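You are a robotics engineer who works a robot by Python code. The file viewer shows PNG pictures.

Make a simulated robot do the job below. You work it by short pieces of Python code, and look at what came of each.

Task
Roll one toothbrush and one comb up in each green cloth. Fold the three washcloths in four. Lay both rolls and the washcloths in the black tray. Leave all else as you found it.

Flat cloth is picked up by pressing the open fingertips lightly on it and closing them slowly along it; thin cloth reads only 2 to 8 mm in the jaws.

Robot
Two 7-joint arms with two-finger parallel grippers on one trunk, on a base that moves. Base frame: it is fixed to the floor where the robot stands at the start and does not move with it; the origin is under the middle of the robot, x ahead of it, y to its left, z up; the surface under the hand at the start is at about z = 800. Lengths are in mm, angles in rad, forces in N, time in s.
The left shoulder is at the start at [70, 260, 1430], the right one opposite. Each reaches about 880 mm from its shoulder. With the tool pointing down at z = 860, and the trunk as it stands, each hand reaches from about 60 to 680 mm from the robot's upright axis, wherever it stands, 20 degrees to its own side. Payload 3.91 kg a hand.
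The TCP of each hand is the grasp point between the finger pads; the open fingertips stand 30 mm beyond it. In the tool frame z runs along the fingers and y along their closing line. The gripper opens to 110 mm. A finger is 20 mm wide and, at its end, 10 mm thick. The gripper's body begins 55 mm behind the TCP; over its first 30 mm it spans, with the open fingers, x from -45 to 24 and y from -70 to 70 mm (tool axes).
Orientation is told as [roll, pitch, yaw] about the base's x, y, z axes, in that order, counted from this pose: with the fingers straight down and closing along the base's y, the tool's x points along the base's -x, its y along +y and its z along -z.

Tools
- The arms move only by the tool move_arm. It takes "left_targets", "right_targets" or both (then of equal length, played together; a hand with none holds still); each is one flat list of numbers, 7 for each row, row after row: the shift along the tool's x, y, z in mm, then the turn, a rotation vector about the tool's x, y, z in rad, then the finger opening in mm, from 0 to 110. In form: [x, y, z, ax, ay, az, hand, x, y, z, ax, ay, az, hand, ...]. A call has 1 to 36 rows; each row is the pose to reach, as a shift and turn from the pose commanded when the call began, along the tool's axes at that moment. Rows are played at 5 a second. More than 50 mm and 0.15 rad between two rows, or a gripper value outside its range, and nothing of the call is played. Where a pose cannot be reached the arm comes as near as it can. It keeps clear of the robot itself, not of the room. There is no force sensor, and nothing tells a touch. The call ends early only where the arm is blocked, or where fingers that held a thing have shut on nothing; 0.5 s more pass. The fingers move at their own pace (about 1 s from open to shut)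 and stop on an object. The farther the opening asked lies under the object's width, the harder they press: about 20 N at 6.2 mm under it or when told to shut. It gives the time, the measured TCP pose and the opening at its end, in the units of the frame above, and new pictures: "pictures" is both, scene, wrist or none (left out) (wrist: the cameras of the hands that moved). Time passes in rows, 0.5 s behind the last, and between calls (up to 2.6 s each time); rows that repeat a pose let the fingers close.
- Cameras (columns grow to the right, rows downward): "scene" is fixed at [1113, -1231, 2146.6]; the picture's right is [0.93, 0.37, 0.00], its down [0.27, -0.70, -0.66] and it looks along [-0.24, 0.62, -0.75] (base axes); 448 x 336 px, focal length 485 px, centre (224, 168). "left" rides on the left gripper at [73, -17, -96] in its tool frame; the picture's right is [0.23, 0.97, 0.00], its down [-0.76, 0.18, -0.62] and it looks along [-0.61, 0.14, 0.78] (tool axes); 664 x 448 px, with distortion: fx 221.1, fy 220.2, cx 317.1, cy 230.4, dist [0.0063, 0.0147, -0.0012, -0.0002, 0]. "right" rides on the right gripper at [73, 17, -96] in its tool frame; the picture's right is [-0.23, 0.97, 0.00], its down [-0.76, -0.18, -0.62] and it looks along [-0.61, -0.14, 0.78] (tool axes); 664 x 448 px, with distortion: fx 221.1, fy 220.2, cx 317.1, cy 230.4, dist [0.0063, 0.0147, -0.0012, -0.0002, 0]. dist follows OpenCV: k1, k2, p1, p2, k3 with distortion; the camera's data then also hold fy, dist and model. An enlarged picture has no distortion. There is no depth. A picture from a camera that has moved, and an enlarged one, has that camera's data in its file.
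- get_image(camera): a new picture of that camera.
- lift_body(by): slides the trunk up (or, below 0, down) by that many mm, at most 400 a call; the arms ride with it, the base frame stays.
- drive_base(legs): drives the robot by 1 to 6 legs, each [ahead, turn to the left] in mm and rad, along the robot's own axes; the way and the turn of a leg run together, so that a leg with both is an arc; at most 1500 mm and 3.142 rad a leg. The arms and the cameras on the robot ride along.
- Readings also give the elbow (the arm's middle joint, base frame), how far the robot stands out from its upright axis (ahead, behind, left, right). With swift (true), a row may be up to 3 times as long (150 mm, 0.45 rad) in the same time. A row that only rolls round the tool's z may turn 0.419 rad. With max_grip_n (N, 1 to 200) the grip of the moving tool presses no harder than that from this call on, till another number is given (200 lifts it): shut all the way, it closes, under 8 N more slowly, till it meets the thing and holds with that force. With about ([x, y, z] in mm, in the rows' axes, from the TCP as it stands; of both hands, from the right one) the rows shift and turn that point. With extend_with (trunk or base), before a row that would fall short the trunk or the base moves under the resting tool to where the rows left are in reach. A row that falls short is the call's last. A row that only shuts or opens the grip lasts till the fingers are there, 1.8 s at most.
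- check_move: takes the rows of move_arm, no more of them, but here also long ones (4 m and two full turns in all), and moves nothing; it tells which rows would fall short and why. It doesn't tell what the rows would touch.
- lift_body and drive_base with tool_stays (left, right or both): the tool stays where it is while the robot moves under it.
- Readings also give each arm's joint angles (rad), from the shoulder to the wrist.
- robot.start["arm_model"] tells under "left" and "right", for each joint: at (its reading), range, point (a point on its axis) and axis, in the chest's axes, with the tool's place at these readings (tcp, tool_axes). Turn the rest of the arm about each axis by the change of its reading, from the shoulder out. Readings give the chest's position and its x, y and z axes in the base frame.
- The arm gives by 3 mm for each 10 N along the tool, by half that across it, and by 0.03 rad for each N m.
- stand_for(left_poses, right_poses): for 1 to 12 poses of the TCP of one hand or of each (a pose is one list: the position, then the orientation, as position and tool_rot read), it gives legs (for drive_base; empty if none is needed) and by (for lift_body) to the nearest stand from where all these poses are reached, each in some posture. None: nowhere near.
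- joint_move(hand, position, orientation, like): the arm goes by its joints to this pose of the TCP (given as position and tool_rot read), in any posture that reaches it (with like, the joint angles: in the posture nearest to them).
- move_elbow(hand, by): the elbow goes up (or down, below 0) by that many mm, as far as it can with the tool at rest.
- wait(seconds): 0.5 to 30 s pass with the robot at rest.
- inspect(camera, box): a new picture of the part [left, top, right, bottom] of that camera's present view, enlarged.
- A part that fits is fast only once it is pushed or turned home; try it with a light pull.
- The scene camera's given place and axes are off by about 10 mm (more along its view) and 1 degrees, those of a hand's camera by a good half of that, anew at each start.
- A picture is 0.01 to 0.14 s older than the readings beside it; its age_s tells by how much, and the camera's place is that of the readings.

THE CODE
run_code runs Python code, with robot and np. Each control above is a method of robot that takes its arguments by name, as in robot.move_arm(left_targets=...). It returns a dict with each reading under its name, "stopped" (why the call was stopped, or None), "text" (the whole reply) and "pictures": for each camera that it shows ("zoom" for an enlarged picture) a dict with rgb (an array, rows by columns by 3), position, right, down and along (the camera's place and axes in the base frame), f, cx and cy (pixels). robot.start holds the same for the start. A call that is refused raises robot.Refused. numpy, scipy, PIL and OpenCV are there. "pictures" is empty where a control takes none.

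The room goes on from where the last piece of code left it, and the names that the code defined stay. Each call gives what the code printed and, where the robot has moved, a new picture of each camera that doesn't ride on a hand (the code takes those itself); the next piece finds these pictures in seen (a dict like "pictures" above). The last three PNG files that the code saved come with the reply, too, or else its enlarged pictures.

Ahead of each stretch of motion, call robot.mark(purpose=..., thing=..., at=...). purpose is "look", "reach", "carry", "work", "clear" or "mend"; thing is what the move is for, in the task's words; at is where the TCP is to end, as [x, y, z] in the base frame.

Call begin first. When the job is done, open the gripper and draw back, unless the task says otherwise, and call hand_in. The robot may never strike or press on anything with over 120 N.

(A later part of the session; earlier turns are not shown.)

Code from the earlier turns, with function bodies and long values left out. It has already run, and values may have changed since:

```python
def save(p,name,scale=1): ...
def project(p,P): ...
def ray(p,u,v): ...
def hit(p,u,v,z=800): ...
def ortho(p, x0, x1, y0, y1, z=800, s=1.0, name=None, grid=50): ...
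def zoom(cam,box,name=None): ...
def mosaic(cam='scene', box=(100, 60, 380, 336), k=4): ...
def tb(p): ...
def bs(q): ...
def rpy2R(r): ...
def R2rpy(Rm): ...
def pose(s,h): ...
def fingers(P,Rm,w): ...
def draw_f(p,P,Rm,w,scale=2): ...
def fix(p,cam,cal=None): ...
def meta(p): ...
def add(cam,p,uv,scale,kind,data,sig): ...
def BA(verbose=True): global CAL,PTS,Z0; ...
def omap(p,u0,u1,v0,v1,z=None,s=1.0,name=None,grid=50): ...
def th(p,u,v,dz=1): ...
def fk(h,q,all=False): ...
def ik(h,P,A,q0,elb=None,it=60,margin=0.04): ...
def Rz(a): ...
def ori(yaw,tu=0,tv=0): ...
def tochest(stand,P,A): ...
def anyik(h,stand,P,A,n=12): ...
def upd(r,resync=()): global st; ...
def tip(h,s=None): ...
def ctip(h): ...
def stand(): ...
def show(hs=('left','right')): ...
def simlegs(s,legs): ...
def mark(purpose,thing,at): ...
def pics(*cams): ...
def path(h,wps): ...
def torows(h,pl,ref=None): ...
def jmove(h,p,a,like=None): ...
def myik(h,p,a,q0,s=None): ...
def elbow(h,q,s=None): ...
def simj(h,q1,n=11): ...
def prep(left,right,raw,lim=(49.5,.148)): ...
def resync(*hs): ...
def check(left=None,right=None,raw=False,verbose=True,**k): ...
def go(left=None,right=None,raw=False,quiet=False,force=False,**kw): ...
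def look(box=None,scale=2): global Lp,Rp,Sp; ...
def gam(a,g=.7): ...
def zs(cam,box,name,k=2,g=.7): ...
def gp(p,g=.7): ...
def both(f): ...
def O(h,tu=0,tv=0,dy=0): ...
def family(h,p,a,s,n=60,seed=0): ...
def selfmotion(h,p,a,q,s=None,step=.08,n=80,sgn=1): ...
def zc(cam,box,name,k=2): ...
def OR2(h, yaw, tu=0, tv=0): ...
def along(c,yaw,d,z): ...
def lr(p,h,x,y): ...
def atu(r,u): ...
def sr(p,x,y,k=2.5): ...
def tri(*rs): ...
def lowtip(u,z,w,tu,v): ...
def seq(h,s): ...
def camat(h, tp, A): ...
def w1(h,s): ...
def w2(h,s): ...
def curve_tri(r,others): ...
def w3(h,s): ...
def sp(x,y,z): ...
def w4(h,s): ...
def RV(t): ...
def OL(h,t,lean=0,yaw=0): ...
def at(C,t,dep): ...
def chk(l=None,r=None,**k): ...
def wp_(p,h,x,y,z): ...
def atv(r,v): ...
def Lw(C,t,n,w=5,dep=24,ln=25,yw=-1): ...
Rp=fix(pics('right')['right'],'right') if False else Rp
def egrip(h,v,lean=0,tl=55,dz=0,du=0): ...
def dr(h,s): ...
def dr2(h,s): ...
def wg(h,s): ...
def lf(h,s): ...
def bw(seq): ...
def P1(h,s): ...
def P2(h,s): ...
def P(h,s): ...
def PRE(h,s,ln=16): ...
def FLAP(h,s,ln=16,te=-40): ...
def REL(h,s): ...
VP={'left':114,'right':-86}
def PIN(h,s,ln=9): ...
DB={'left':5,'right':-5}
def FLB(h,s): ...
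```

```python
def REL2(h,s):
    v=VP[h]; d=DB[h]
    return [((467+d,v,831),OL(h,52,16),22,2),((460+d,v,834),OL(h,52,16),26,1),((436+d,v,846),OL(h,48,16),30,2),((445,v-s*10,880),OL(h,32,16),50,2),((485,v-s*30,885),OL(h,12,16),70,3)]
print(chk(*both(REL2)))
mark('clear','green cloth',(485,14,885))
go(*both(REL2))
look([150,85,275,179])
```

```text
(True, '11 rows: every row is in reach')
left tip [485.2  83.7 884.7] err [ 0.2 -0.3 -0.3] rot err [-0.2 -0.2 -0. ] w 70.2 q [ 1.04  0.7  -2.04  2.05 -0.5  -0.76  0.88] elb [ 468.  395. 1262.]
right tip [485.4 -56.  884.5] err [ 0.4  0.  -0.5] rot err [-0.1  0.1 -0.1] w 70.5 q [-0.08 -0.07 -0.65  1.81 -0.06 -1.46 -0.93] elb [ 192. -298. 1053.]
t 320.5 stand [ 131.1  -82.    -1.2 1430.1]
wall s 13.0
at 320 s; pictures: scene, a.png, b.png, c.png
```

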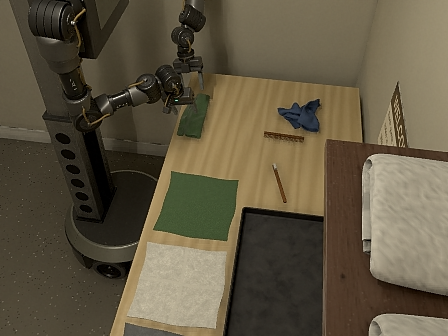

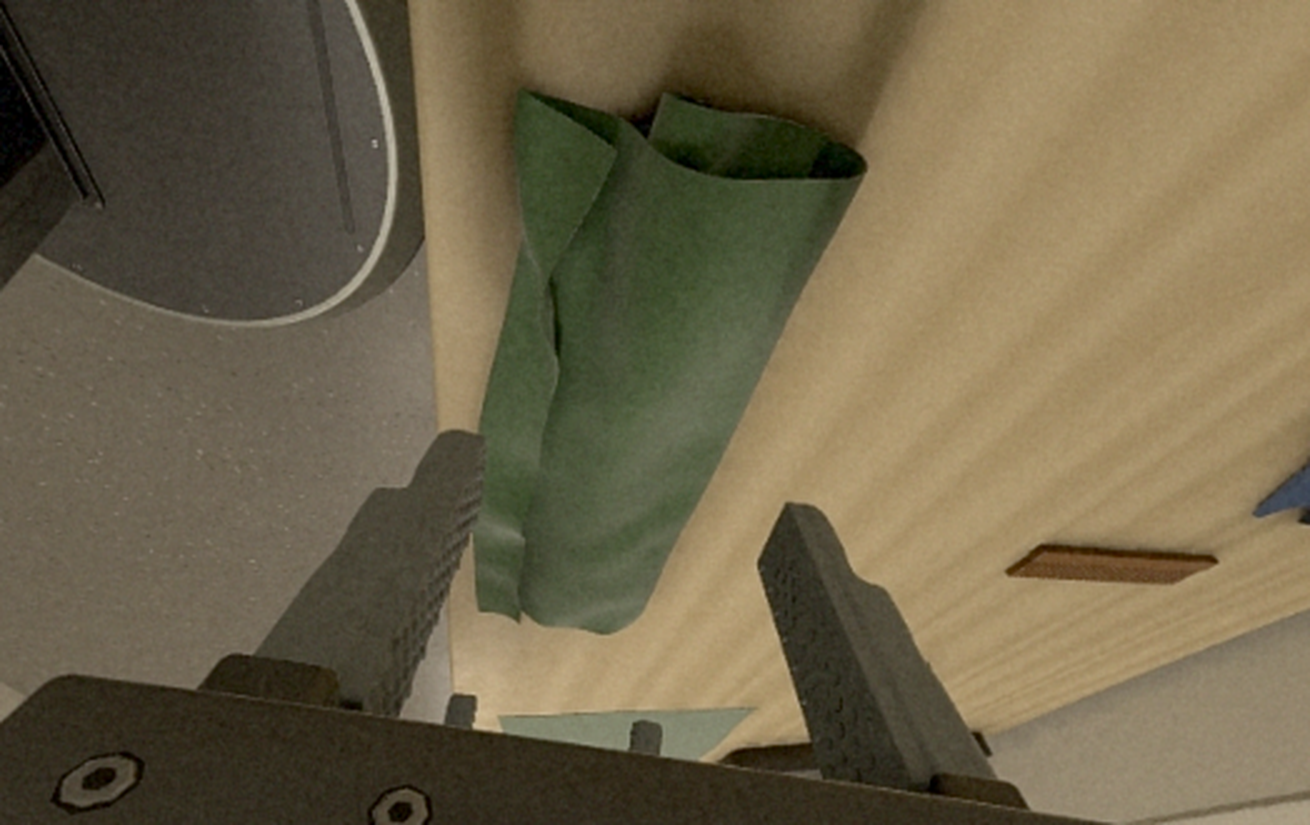

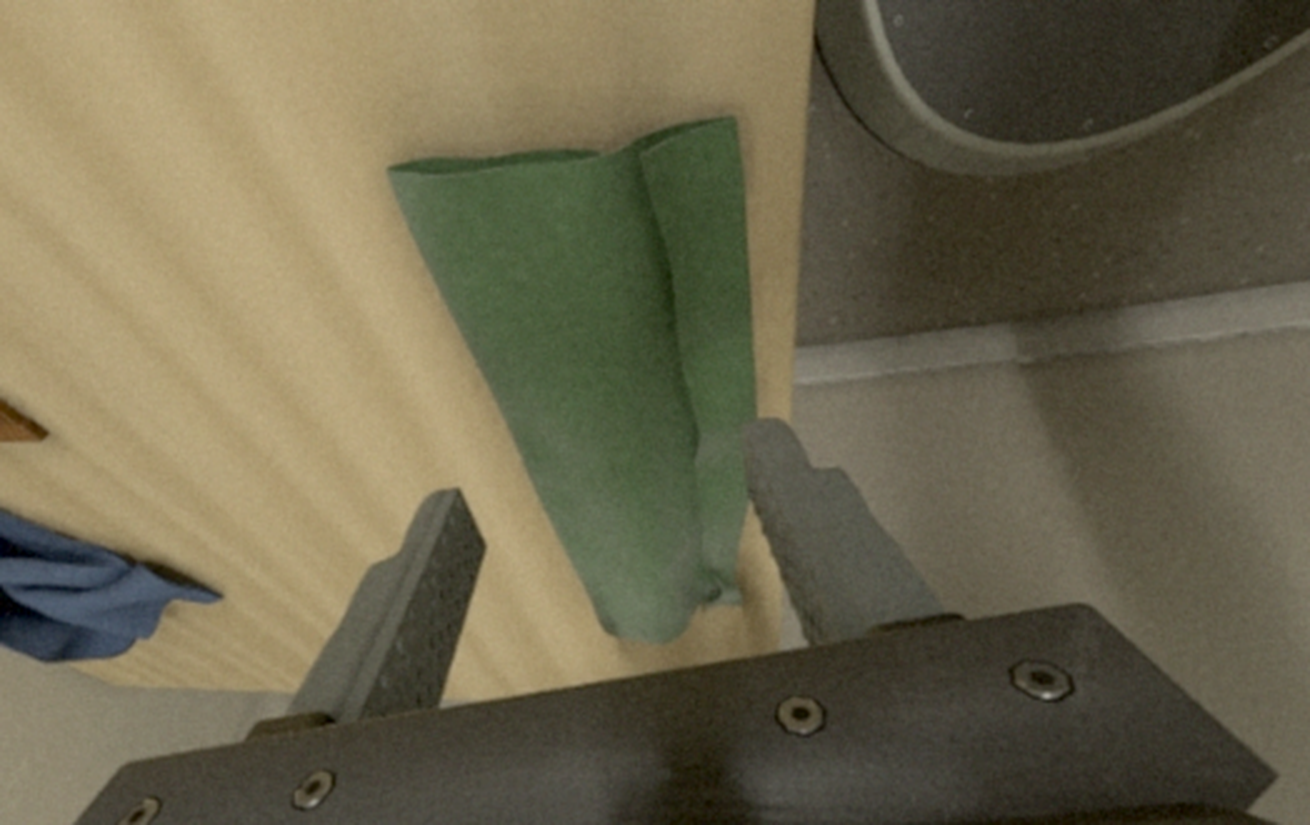

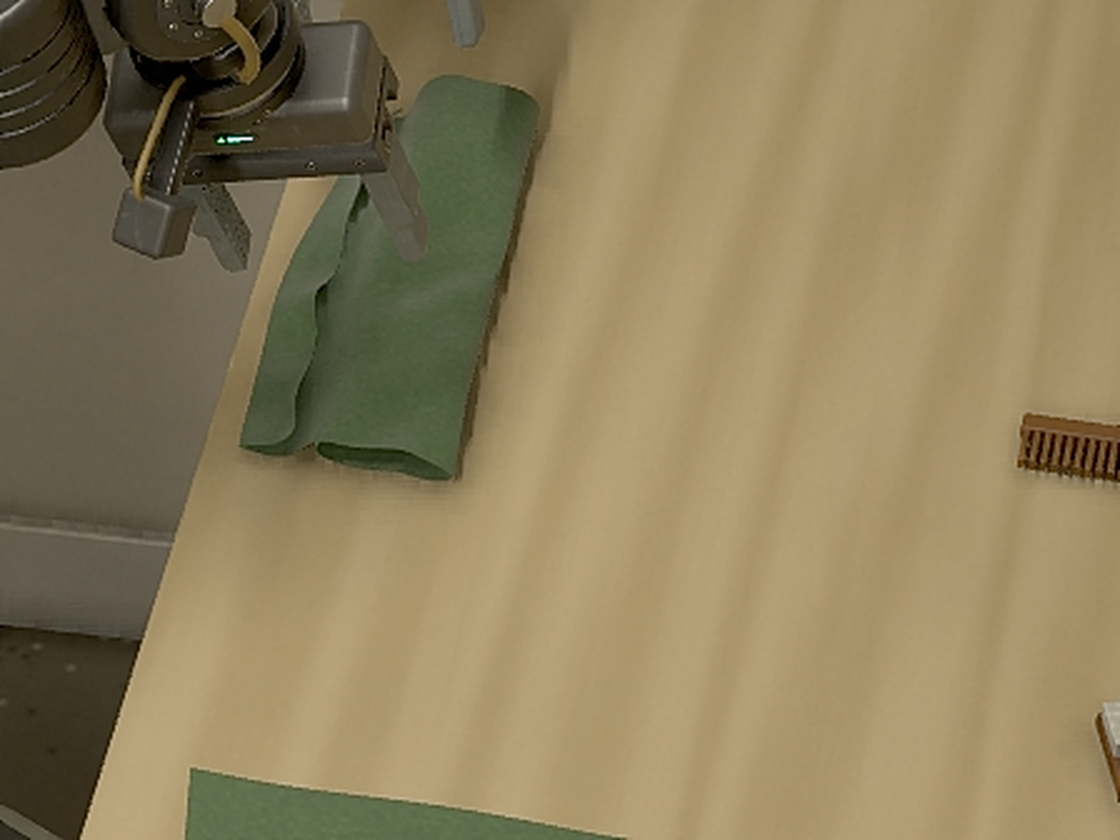

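```python
Le=[(615,150),(585,205),(548,265),(548,310),(556,360),(546,410),(540,460),(528,515),(523,560),(520,620)]
Re=[(640,155),(657,215),(672,280),(679,350),(693,405),(697,460),(700,520),(705,580)]
Se=[(362,182),(350,215),(341,255),(332,279),(318,290),(316,325),(314,350),(297,390),(295,420),(290,440)]
Lr=[lr(Lp,'left',*p) for p in Le]; Rr=[lr(Rp,'right',*p) for p in Re]; Sr_=[sr(Sp,*p) for p in Se]
for r in Lr: print('L',curve_tri(r,Sr_),curve_tri(r,Rr))
for r in Rr: print('R',curve_tri(r,Sr_))
print('crease',[wp_(Lp,'left',*p,802) for p in [(519,92),(522,240),(495,345),(480,430),(476,605)]],[wp_(Rp,'right',*p,802) for p in [(737,118),(748,260),(755,400),(742,600)]])
print('front',[wp_(Lp,'left',*p,813) for p in [(866,170),(780,335),(700,500),(645,605)]],[wp_(Rp,'right',*p,808) for p in [(388,170),(480,365),(545,505),(600,620)]])
zc('scene',[172,90,212,135],'c.png',2.5); zc('left',[250,20,440,200],'a.png',1.8);zc('right',[210,30,400,200],'b.png',1.8);
```

```text
L (array([475.6, 116.6, 775.8]), [12.5, 12.5]) (array([482.3, 124.7, 790.3]), [2.3, 2.3])
L (array([472.9, 105.5, 783.2]), [7.3, 7.3]) (array([480.1, 107. , 782.6]), [0.0, 0.0])
L (array([469.1,  92.5, 792.6]), [0.6, 0.6]) (array([481.4,  53.5, 714.3]), [2.2, 2.2])
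L (array([470.3,  82.5, 800.2]), [0.1, 0.1]) (array([480.5,  41.6, 729.7]), [1.0, 1.0])
L (array([473.3,  71.9, 810.6]), [0.1, 0.1]) (array([476.9,  56.6, 788.1]), [0.0, 0.0])
L (array([472.3,  51.5, 810.7]), [0.0, 0.0]) (array([482.8,  -4.1, 742.2]), [0.0, 0.0])
L (array([472.8,  26.3, 809.9]), [0.0, 0.0]) (array([484.7, -48. , 732.9]), [0.0, 0.0])
L (array([470.4,  -3.6, 813. ]), [0.1, 0.1]) (array([472.2, -18.6, 800.2]), [0.0, 0.0])
L (array([471.7, -46.8, 806. ]), [0.1, 0.1]) (array([468.8, -18.3, 826.6]), [0.0, 0.0])
L (array([ 474.1, -101.9,  809.4]), [0.0, 0.0]) (array([466.1, -16. , 858.3]), [0.0, 0.0])
R (array([ 474.9, -102. ,  813.3]), [0.1, 0.1])
R (array([473.3, -86.6, 810.1]), [0.0, 0.0])
R (array([471.6, -68.8, 811.5]), [0.2, 0.2])
R (array([472.8, -43.3, 808. ]), [0.2, 0.2])
R (array([470.2, -22.1, 811.2]), [0.0, 0.0])
R (array([471.9,   8. , 808.6]), [0.0, 0.0])
R (array([473.4,  38.8, 815.2]), [0.1, 0.1])
R (array([474.7,  58.3, 829.2]), [5.5, 5.5])
crease [array([457.6, 135.1, 802. ]), array([460.5, 103.1, 802. ]), array([454.1,  69.2, 802. ]), array([449.8,  32.3, 802. ]), array([449.3, -97.1, 802. ])] [array([ 451. , -101.6,  802. ]), array([449.1, -66.5, 802. ]), array([448. , -14.4, 802. ]), array([458.2, 128.6, 802. ])]
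front [array([545.7, 138.3, 813. ]), array([544.6,  91.7, 813. ]), array([545.3,  11. , 813. ]), array([543.6, -79.7, 813. ])] [array([ 546.5, -109.1,  808. ]), array([547. , -46.9, 808. ]), array([547.9,  31. , 808. ]), array([548.3, 142.1, 808. ])]
at 320 s; pictures: c.png, a.png, b.png
```

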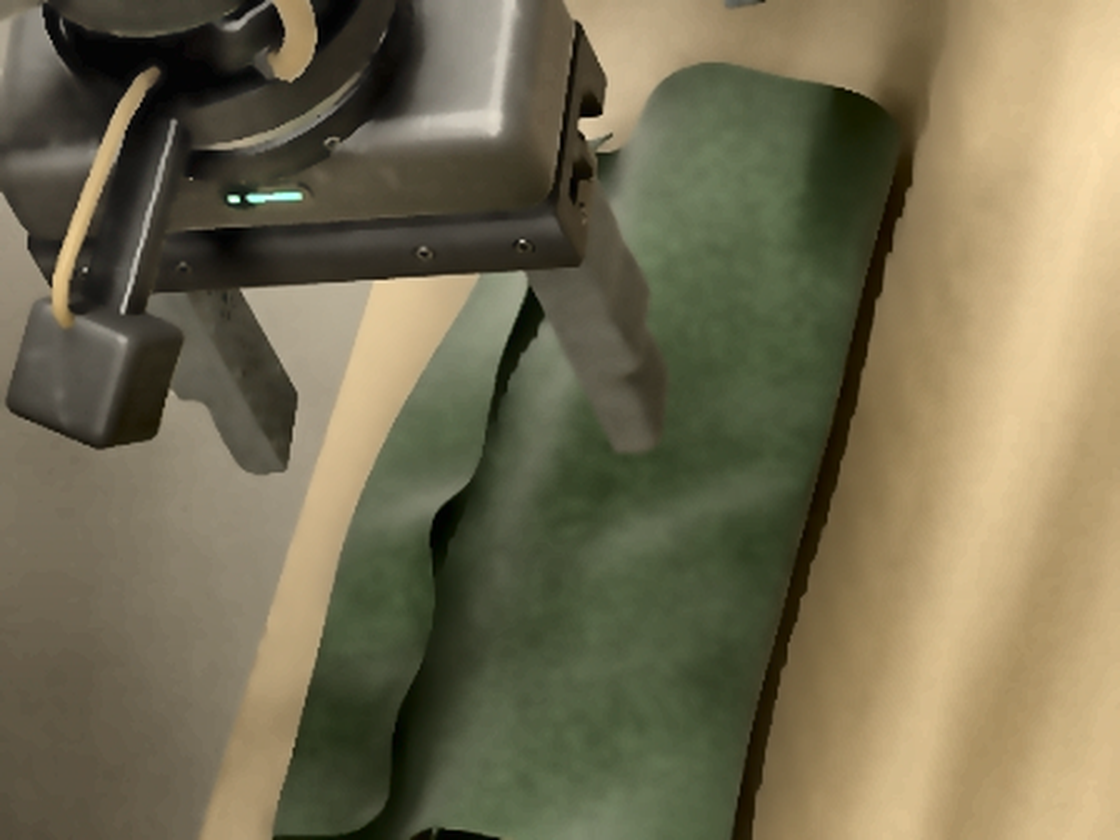

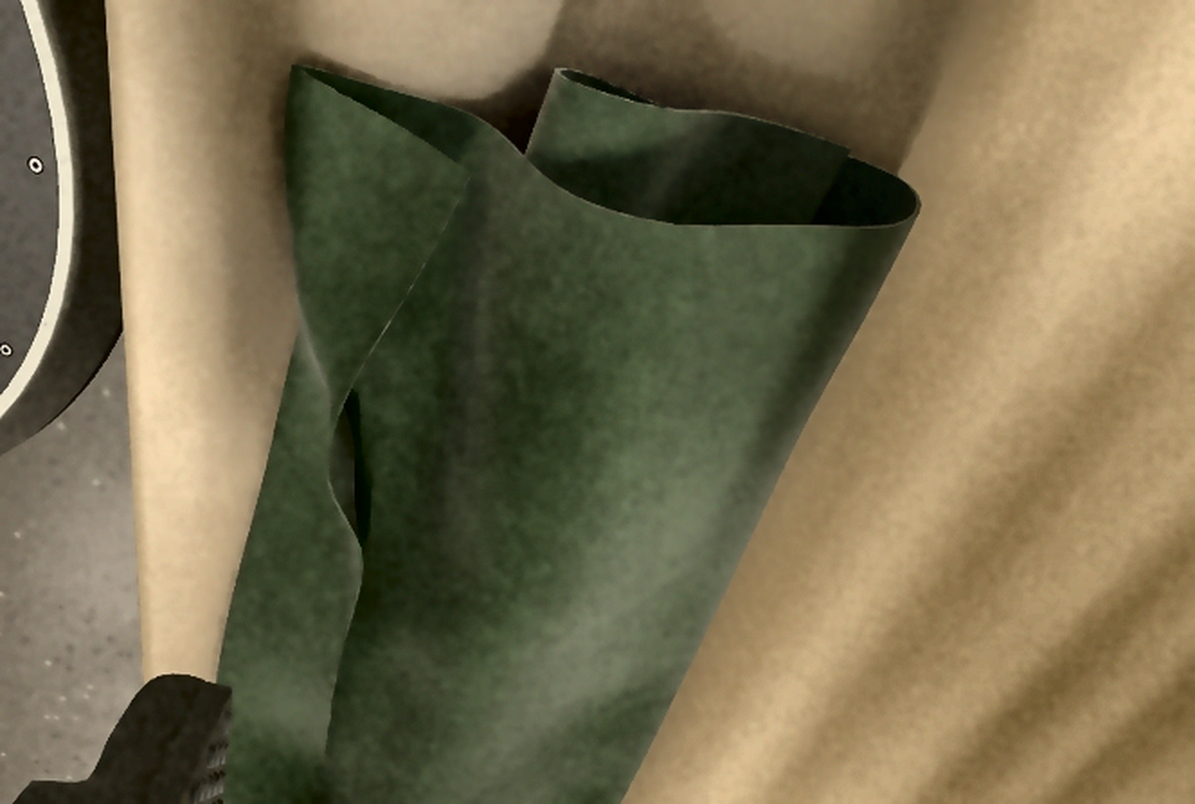

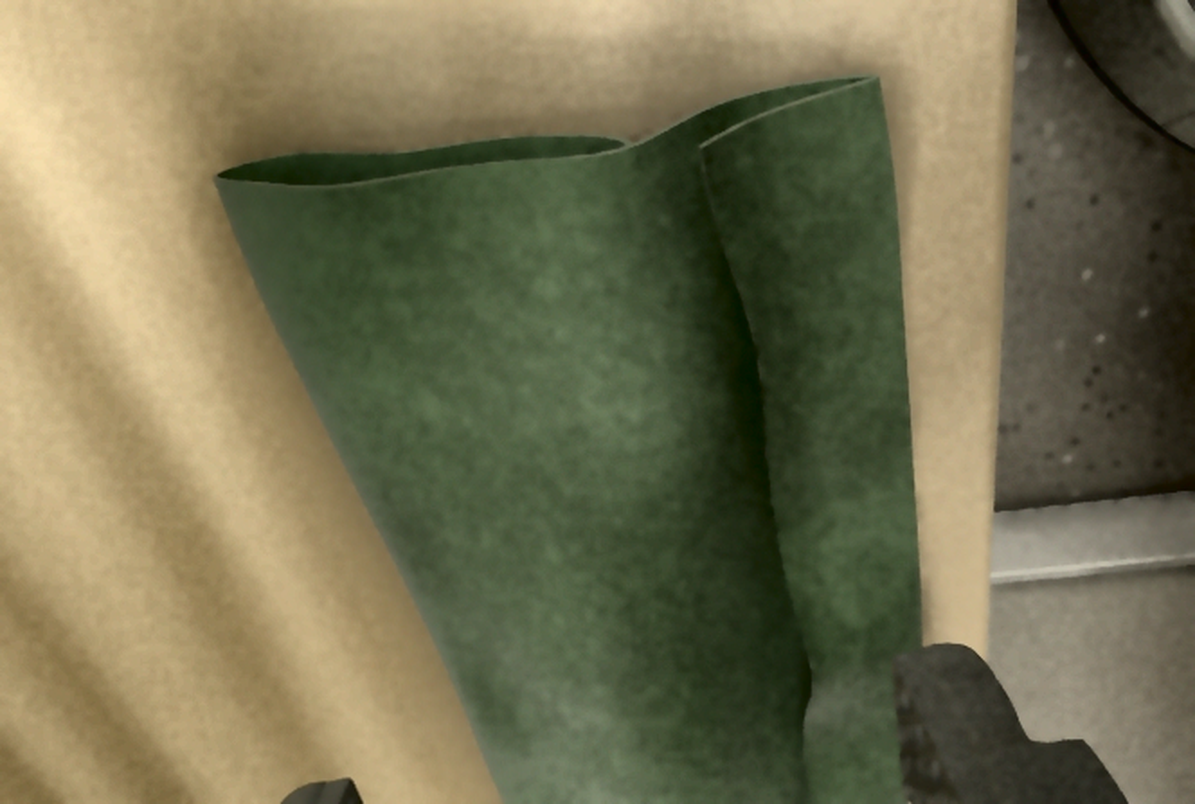

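```python
zs('left',[265,85,325,165],'a.png',1.8,.5); zs('right',[305,35,385,125],'b.png',1.8,.5); zs('scene',[176,118,204,142],'c.png',2.2,.55);
```

```text
at 320 s; pictures: a.png, b.png, c.png
```

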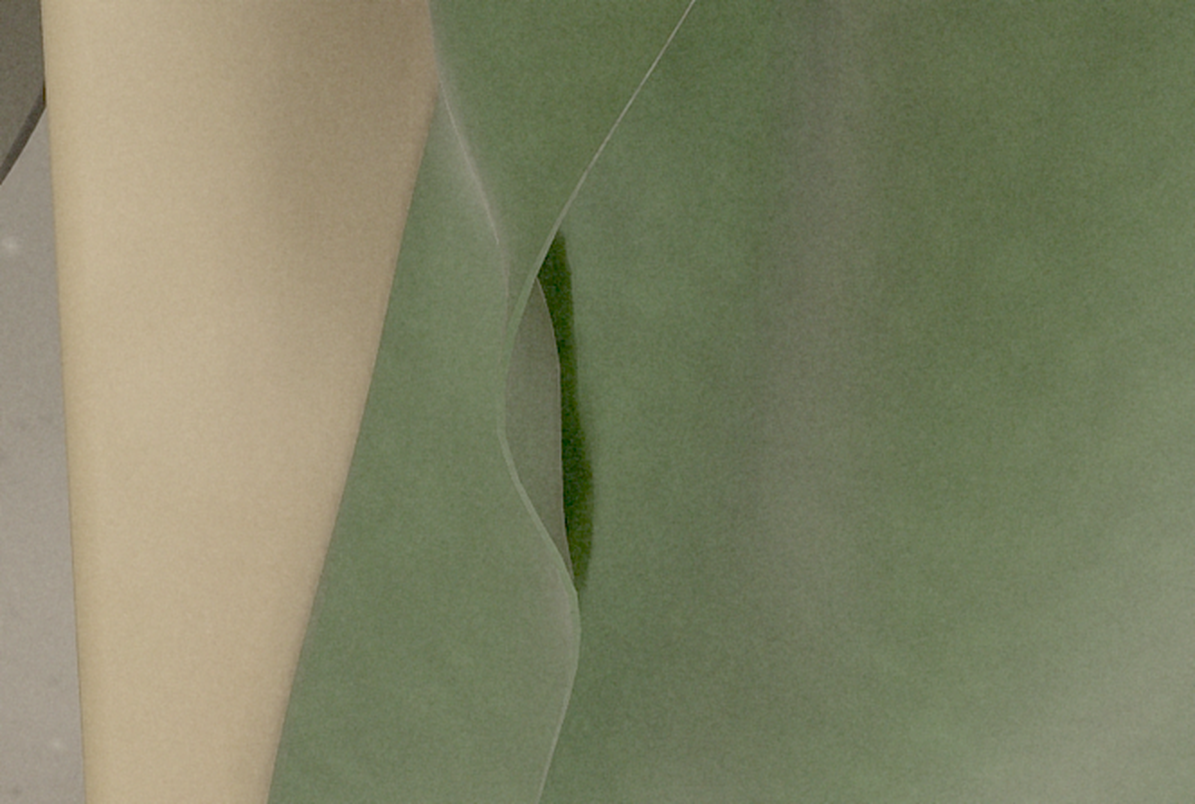

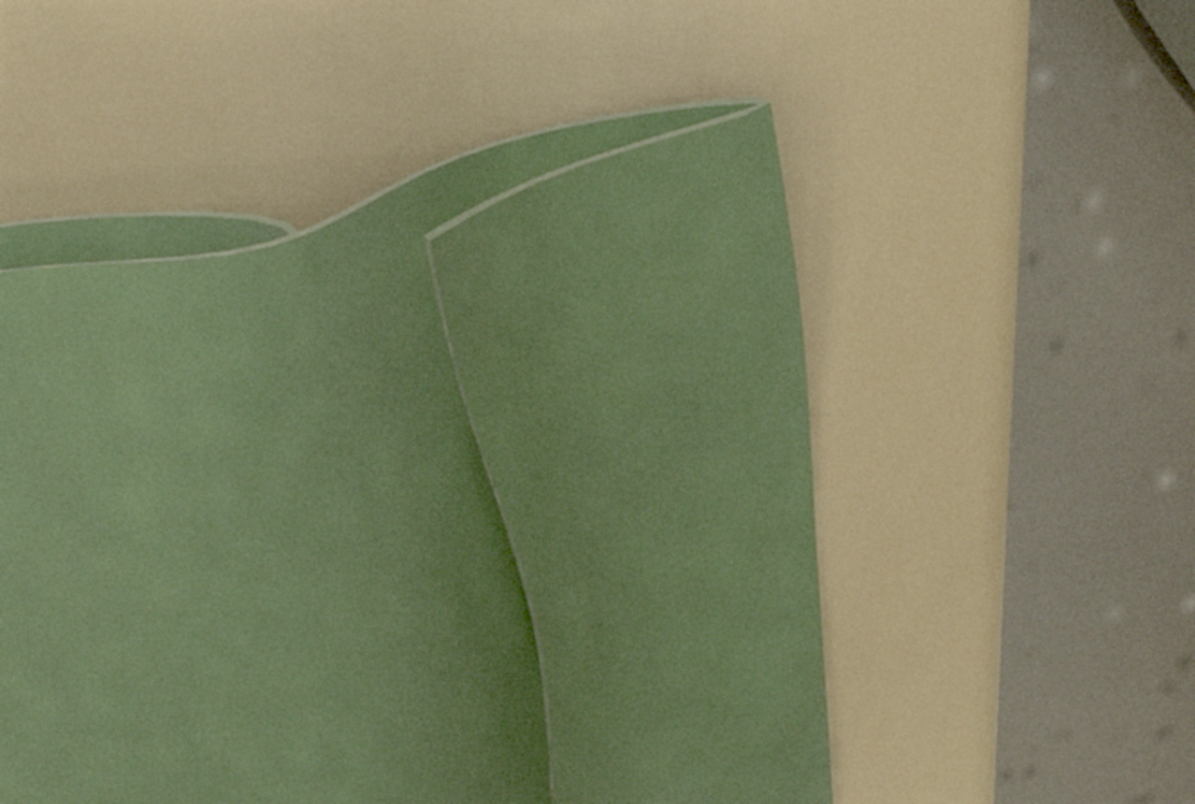

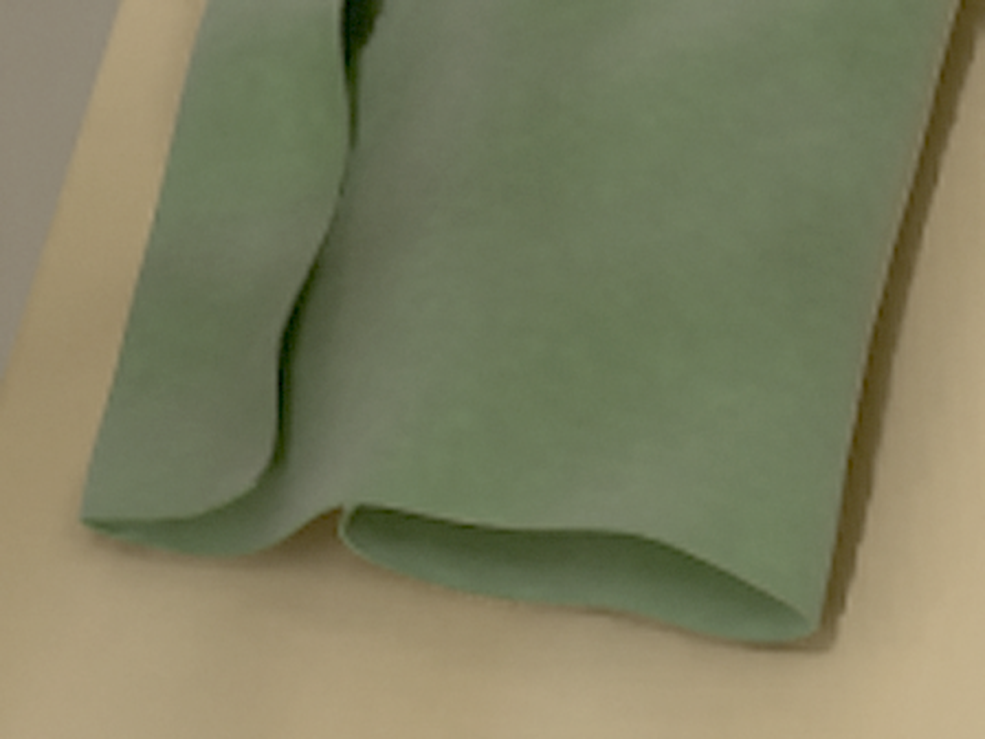

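```python
VS={'left':58,'right':-48}
def SW(h,s):
    v=VS[h]; A=OL(h,0,11)
    return [((520,v,845),A,75,3),((524.5,v,820),A,75,2),((524.5,v,805.8),A,75,2),((521,v,806.5),A,82,2),((516,v,811),A,90,2),((508,v,815),A,102,2),((499,v,812),A,110,2),((503,v,822),A,104,1),((514,v,826),A,84,2)]
print(chk(*both(SW)))
mark('mend','green cloth',(514,5,826))
go(*both(SW))
look([150,85,275,179])
```

```text
(True, '18 rows: every row is in reach')
left tip [513.2  58.2 825.9] err [-0.8  0.2 -0.1] rot err [-0.   0.  -0.1] w 84.0 q [ 1.05  0.47 -2.    1.68 -0.73 -0.44  1.06] elb [ 507.  316. 1244.]
right tip [513.9 -48.  825.2] err [-0.1  0.  -0.8] rot err [-0.1 -0.2  0.2] w 84.0 q [ 0.72  0.04 -1.39  1.27 -1.14 -0.73  0.87] elb [ 449. -336. 1147.]
t 327.6 stand [ 131.7  -81.7   -1.2 1429.9]
wall s 26.8
at 328 s; pictures: scene, a.png, b.png, c.png
```

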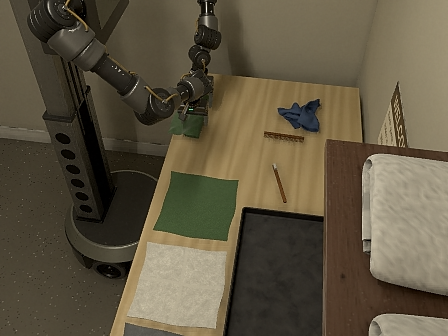

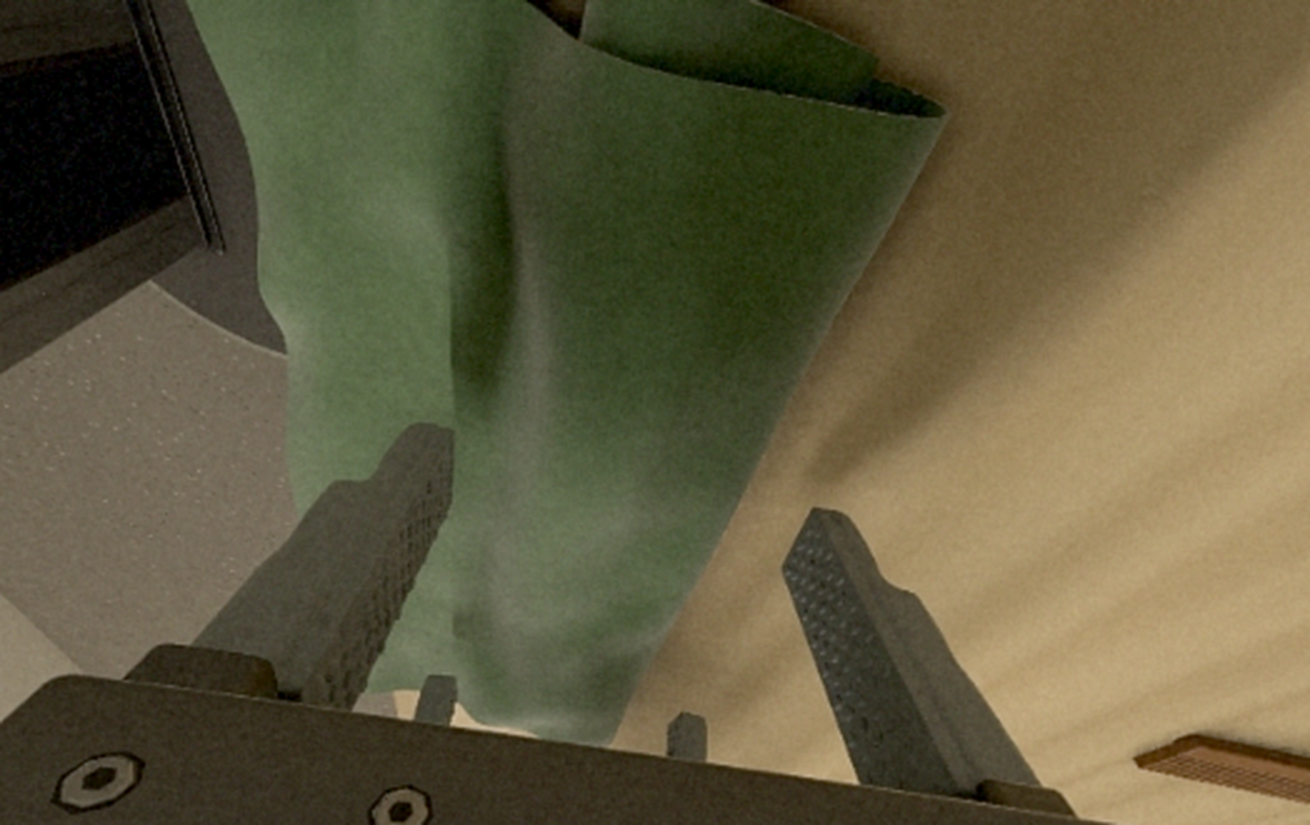

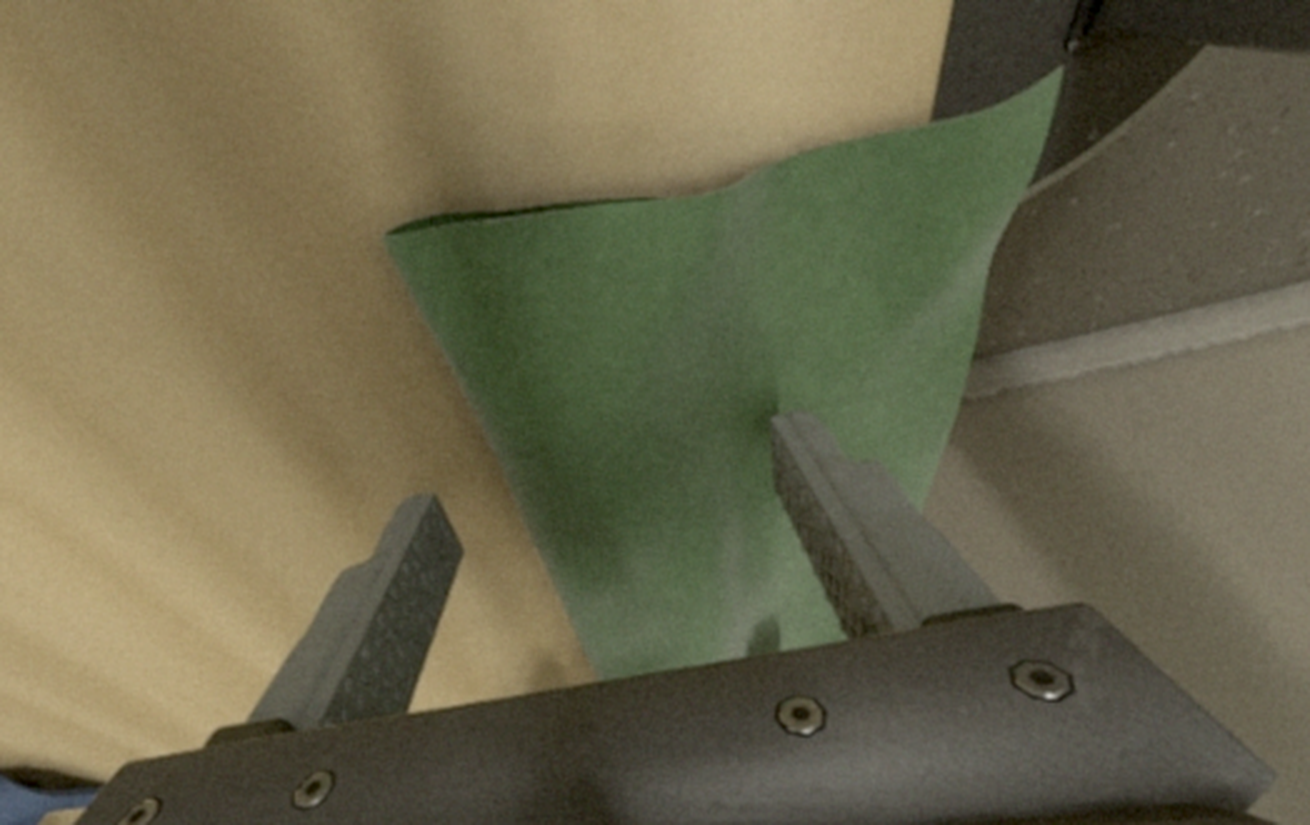

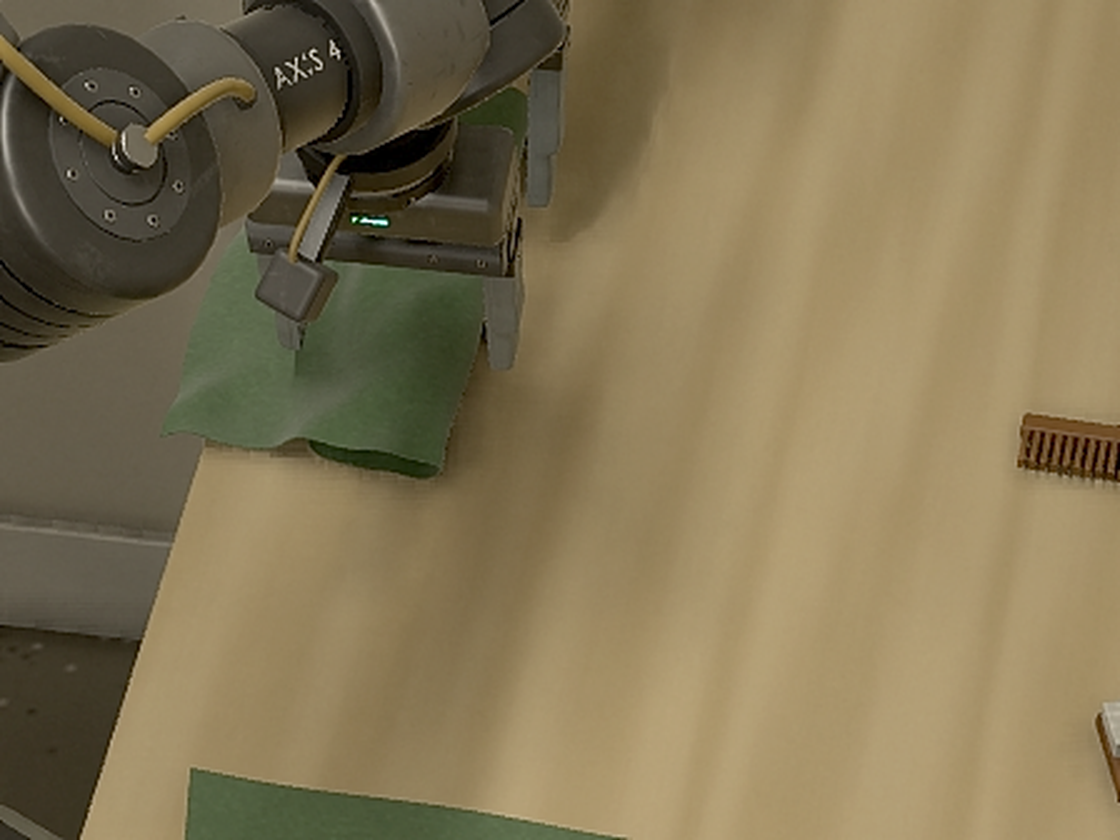

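```python
print('front',wp_(Lp,'left',945,112,812),wp_(Lp,'left',775,430,812),wp_(Rp,'right',387,237,808),wp_(Rp,'right',490,440,810),'rear',wp_(Lp,'left',585,10,806),sp(311,445,806),'tail',wp_(Lp,'left',260,200,801),wp_(Rp,'right',1063,68,801),wp_(Rp,'right',975,340,801))
UU={'left':513,'right':510}; VV={'left':54,'right':-42}
def GR(h,s):
    u=UU[h]; v=VV[h]; A=OL(h,-1,9); z=802.7
    return [((u,v,812),A,74,2),((u,v,z+.8),A,72,2),((u,v,z),A,44,4),((u,v,z),A,26,4),((u,v,z),A,26,2)]
print(chk(*both(GR)))
mark('reach','green cloth roll',(511,6,803))
go(*both(GR),max_grip_n=8)
look([150,85,275,179])
```

```text
front [542.5 138.9 812. ] [542.   79.9 812. ] [ 543.2 -108.5  808. ] [541.4 -59.7 810. ] rear [485.6 137.1 806. ] [ 483.  -100.8  806. ] tail [426.9  96.5 801. ] [ 413.1 -101.5  801. ] [414.3 -50.6 801. ]
(True, '14 rows: every row is in reach')
left tip [511.7  53.7 803.2] err [-1.3 -0.3  0.5] rot err [-0.3  0.2 -0.3] w 33.3 q [ 1.01  0.42 -2.01  1.58 -0.74 -0.42  1.05] elb [ 506.  298. 1230.]
right tip [510.  -41.9 803.1] err [-0.   0.1  0.4] rot err [-0.  -0.1 -0.2] w 33.3 q [ 0.7  -0.01 -1.42  1.15 -1.09 -0.72  0.82] elb [ 445. -315. 1145.]
t 337.6 stand [ 131.2  -81.8   -1.2 1429.9]
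wall s 63.9
at 338 s; pictures: scene, a.png, b.png, c.png
```

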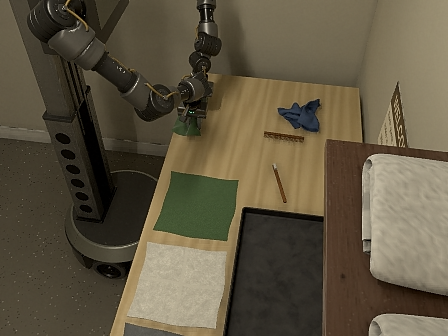

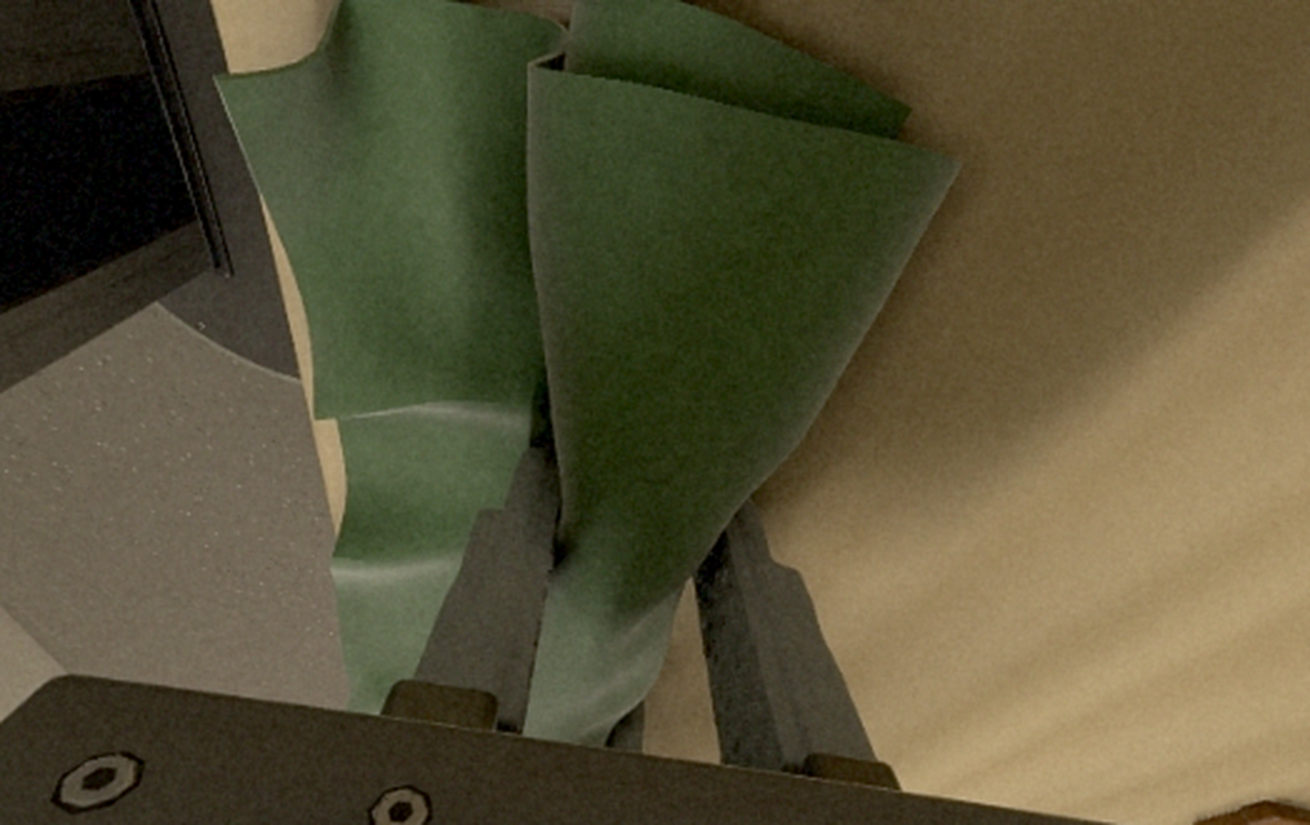

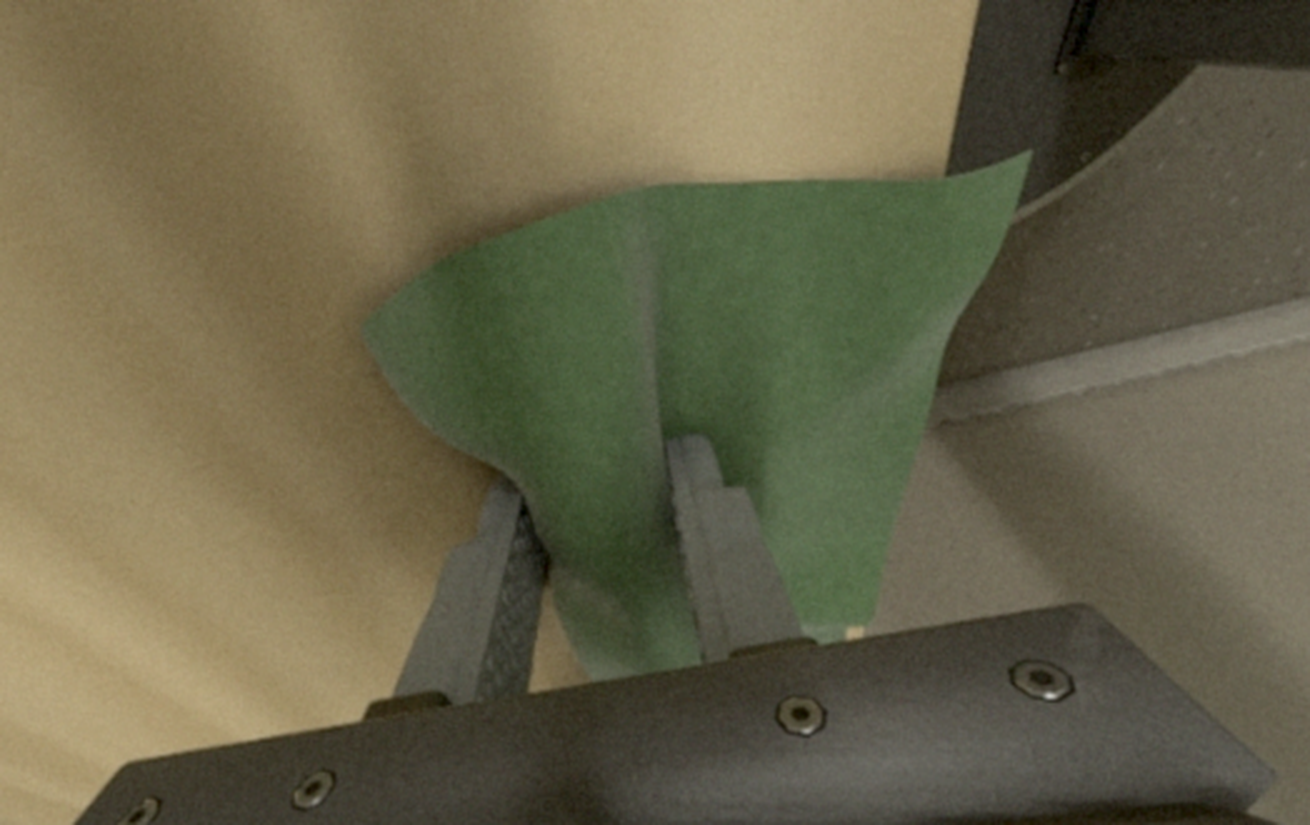

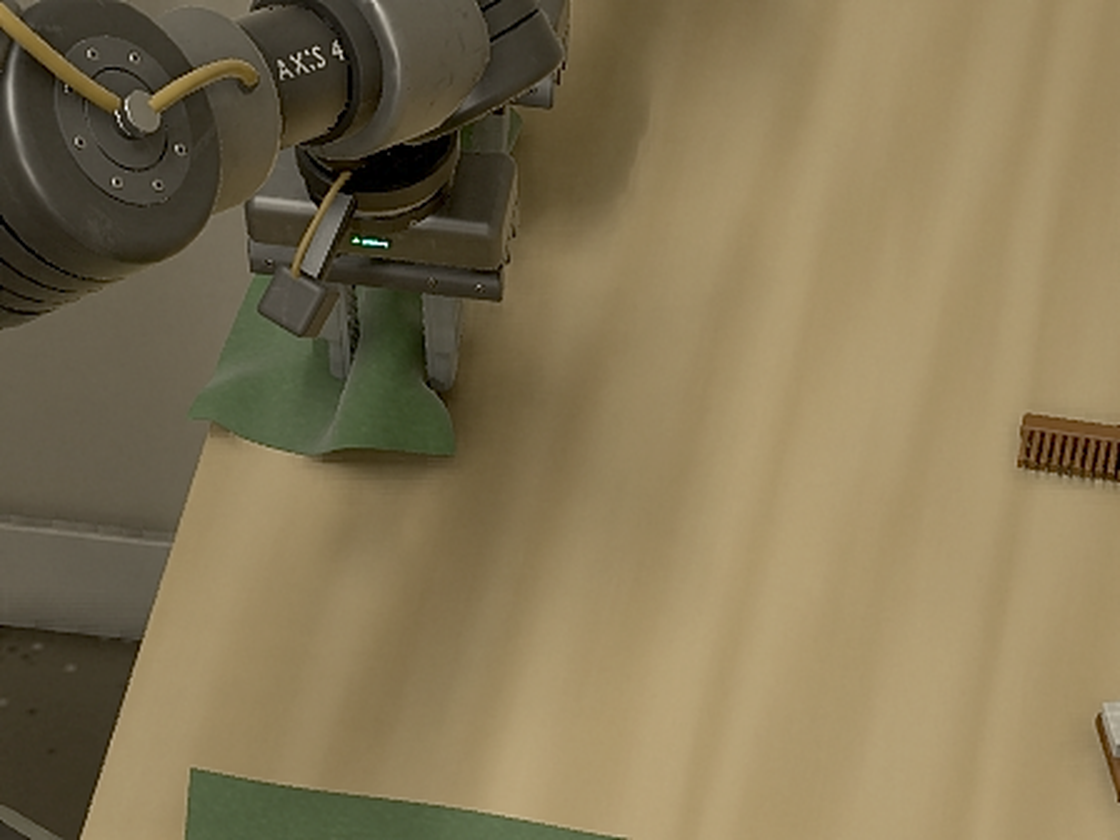

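```python
def BW(seq,ln=9):
    return both(lambda h,s:[((UU[h]-511.5+u,VV[h]+dv,z),OL(h,t,ln),w,n) for (u,dv,z,t,w,n) in seq])
S1=[(512,0,806,-1,26,1),(514,0,815,0,26,2),(524,0,835,3,26,2),(550,-3,862,10,26,2),(600,-8,882,20,26,3),(665,-15,890,30,26,3),(695,-18,888,35,26,2),(700,-18,886,35,26,1)]
S2=[(698,-18,866,35,26,2),(668,-18,855,35,26,3),(642,-18,832,25,26,3),(626,-18,812,8,26,3),(622,-18,805.5,0,26,2)]
print(chk(*BW(S1+S2)))
mark('work','green cloth roll',(700,-12,886))
go(*BW(S1))
look([175,70,280,149])
```

```text
(True, '29 rows: every row is in reach')
left tip [701.   35.7 885.3] err [-0.5 -0.3 -0.7] rot err [ 0.   0.2 -0.2] w 33.3 q [ 1.15  0.4  -2.07  1.57 -0.32 -0.8   0.77] elb [ 531.  295. 1271.]
right tip [698.9 -60.  886. ] err [ 0.4 -0.   0. ] rot err [0. 0. 0.] w 33.0 q [ 0.95  0.09 -1.71  1.29 -0.5  -0.92  0.59] elb [ 501. -354. 1205.]
t 341.3 stand [ 131.8  -81.9   -1.2 1430.1]
wall s 34.5
at 342 s; pictures: scene, a.png, b.png, c.png
```

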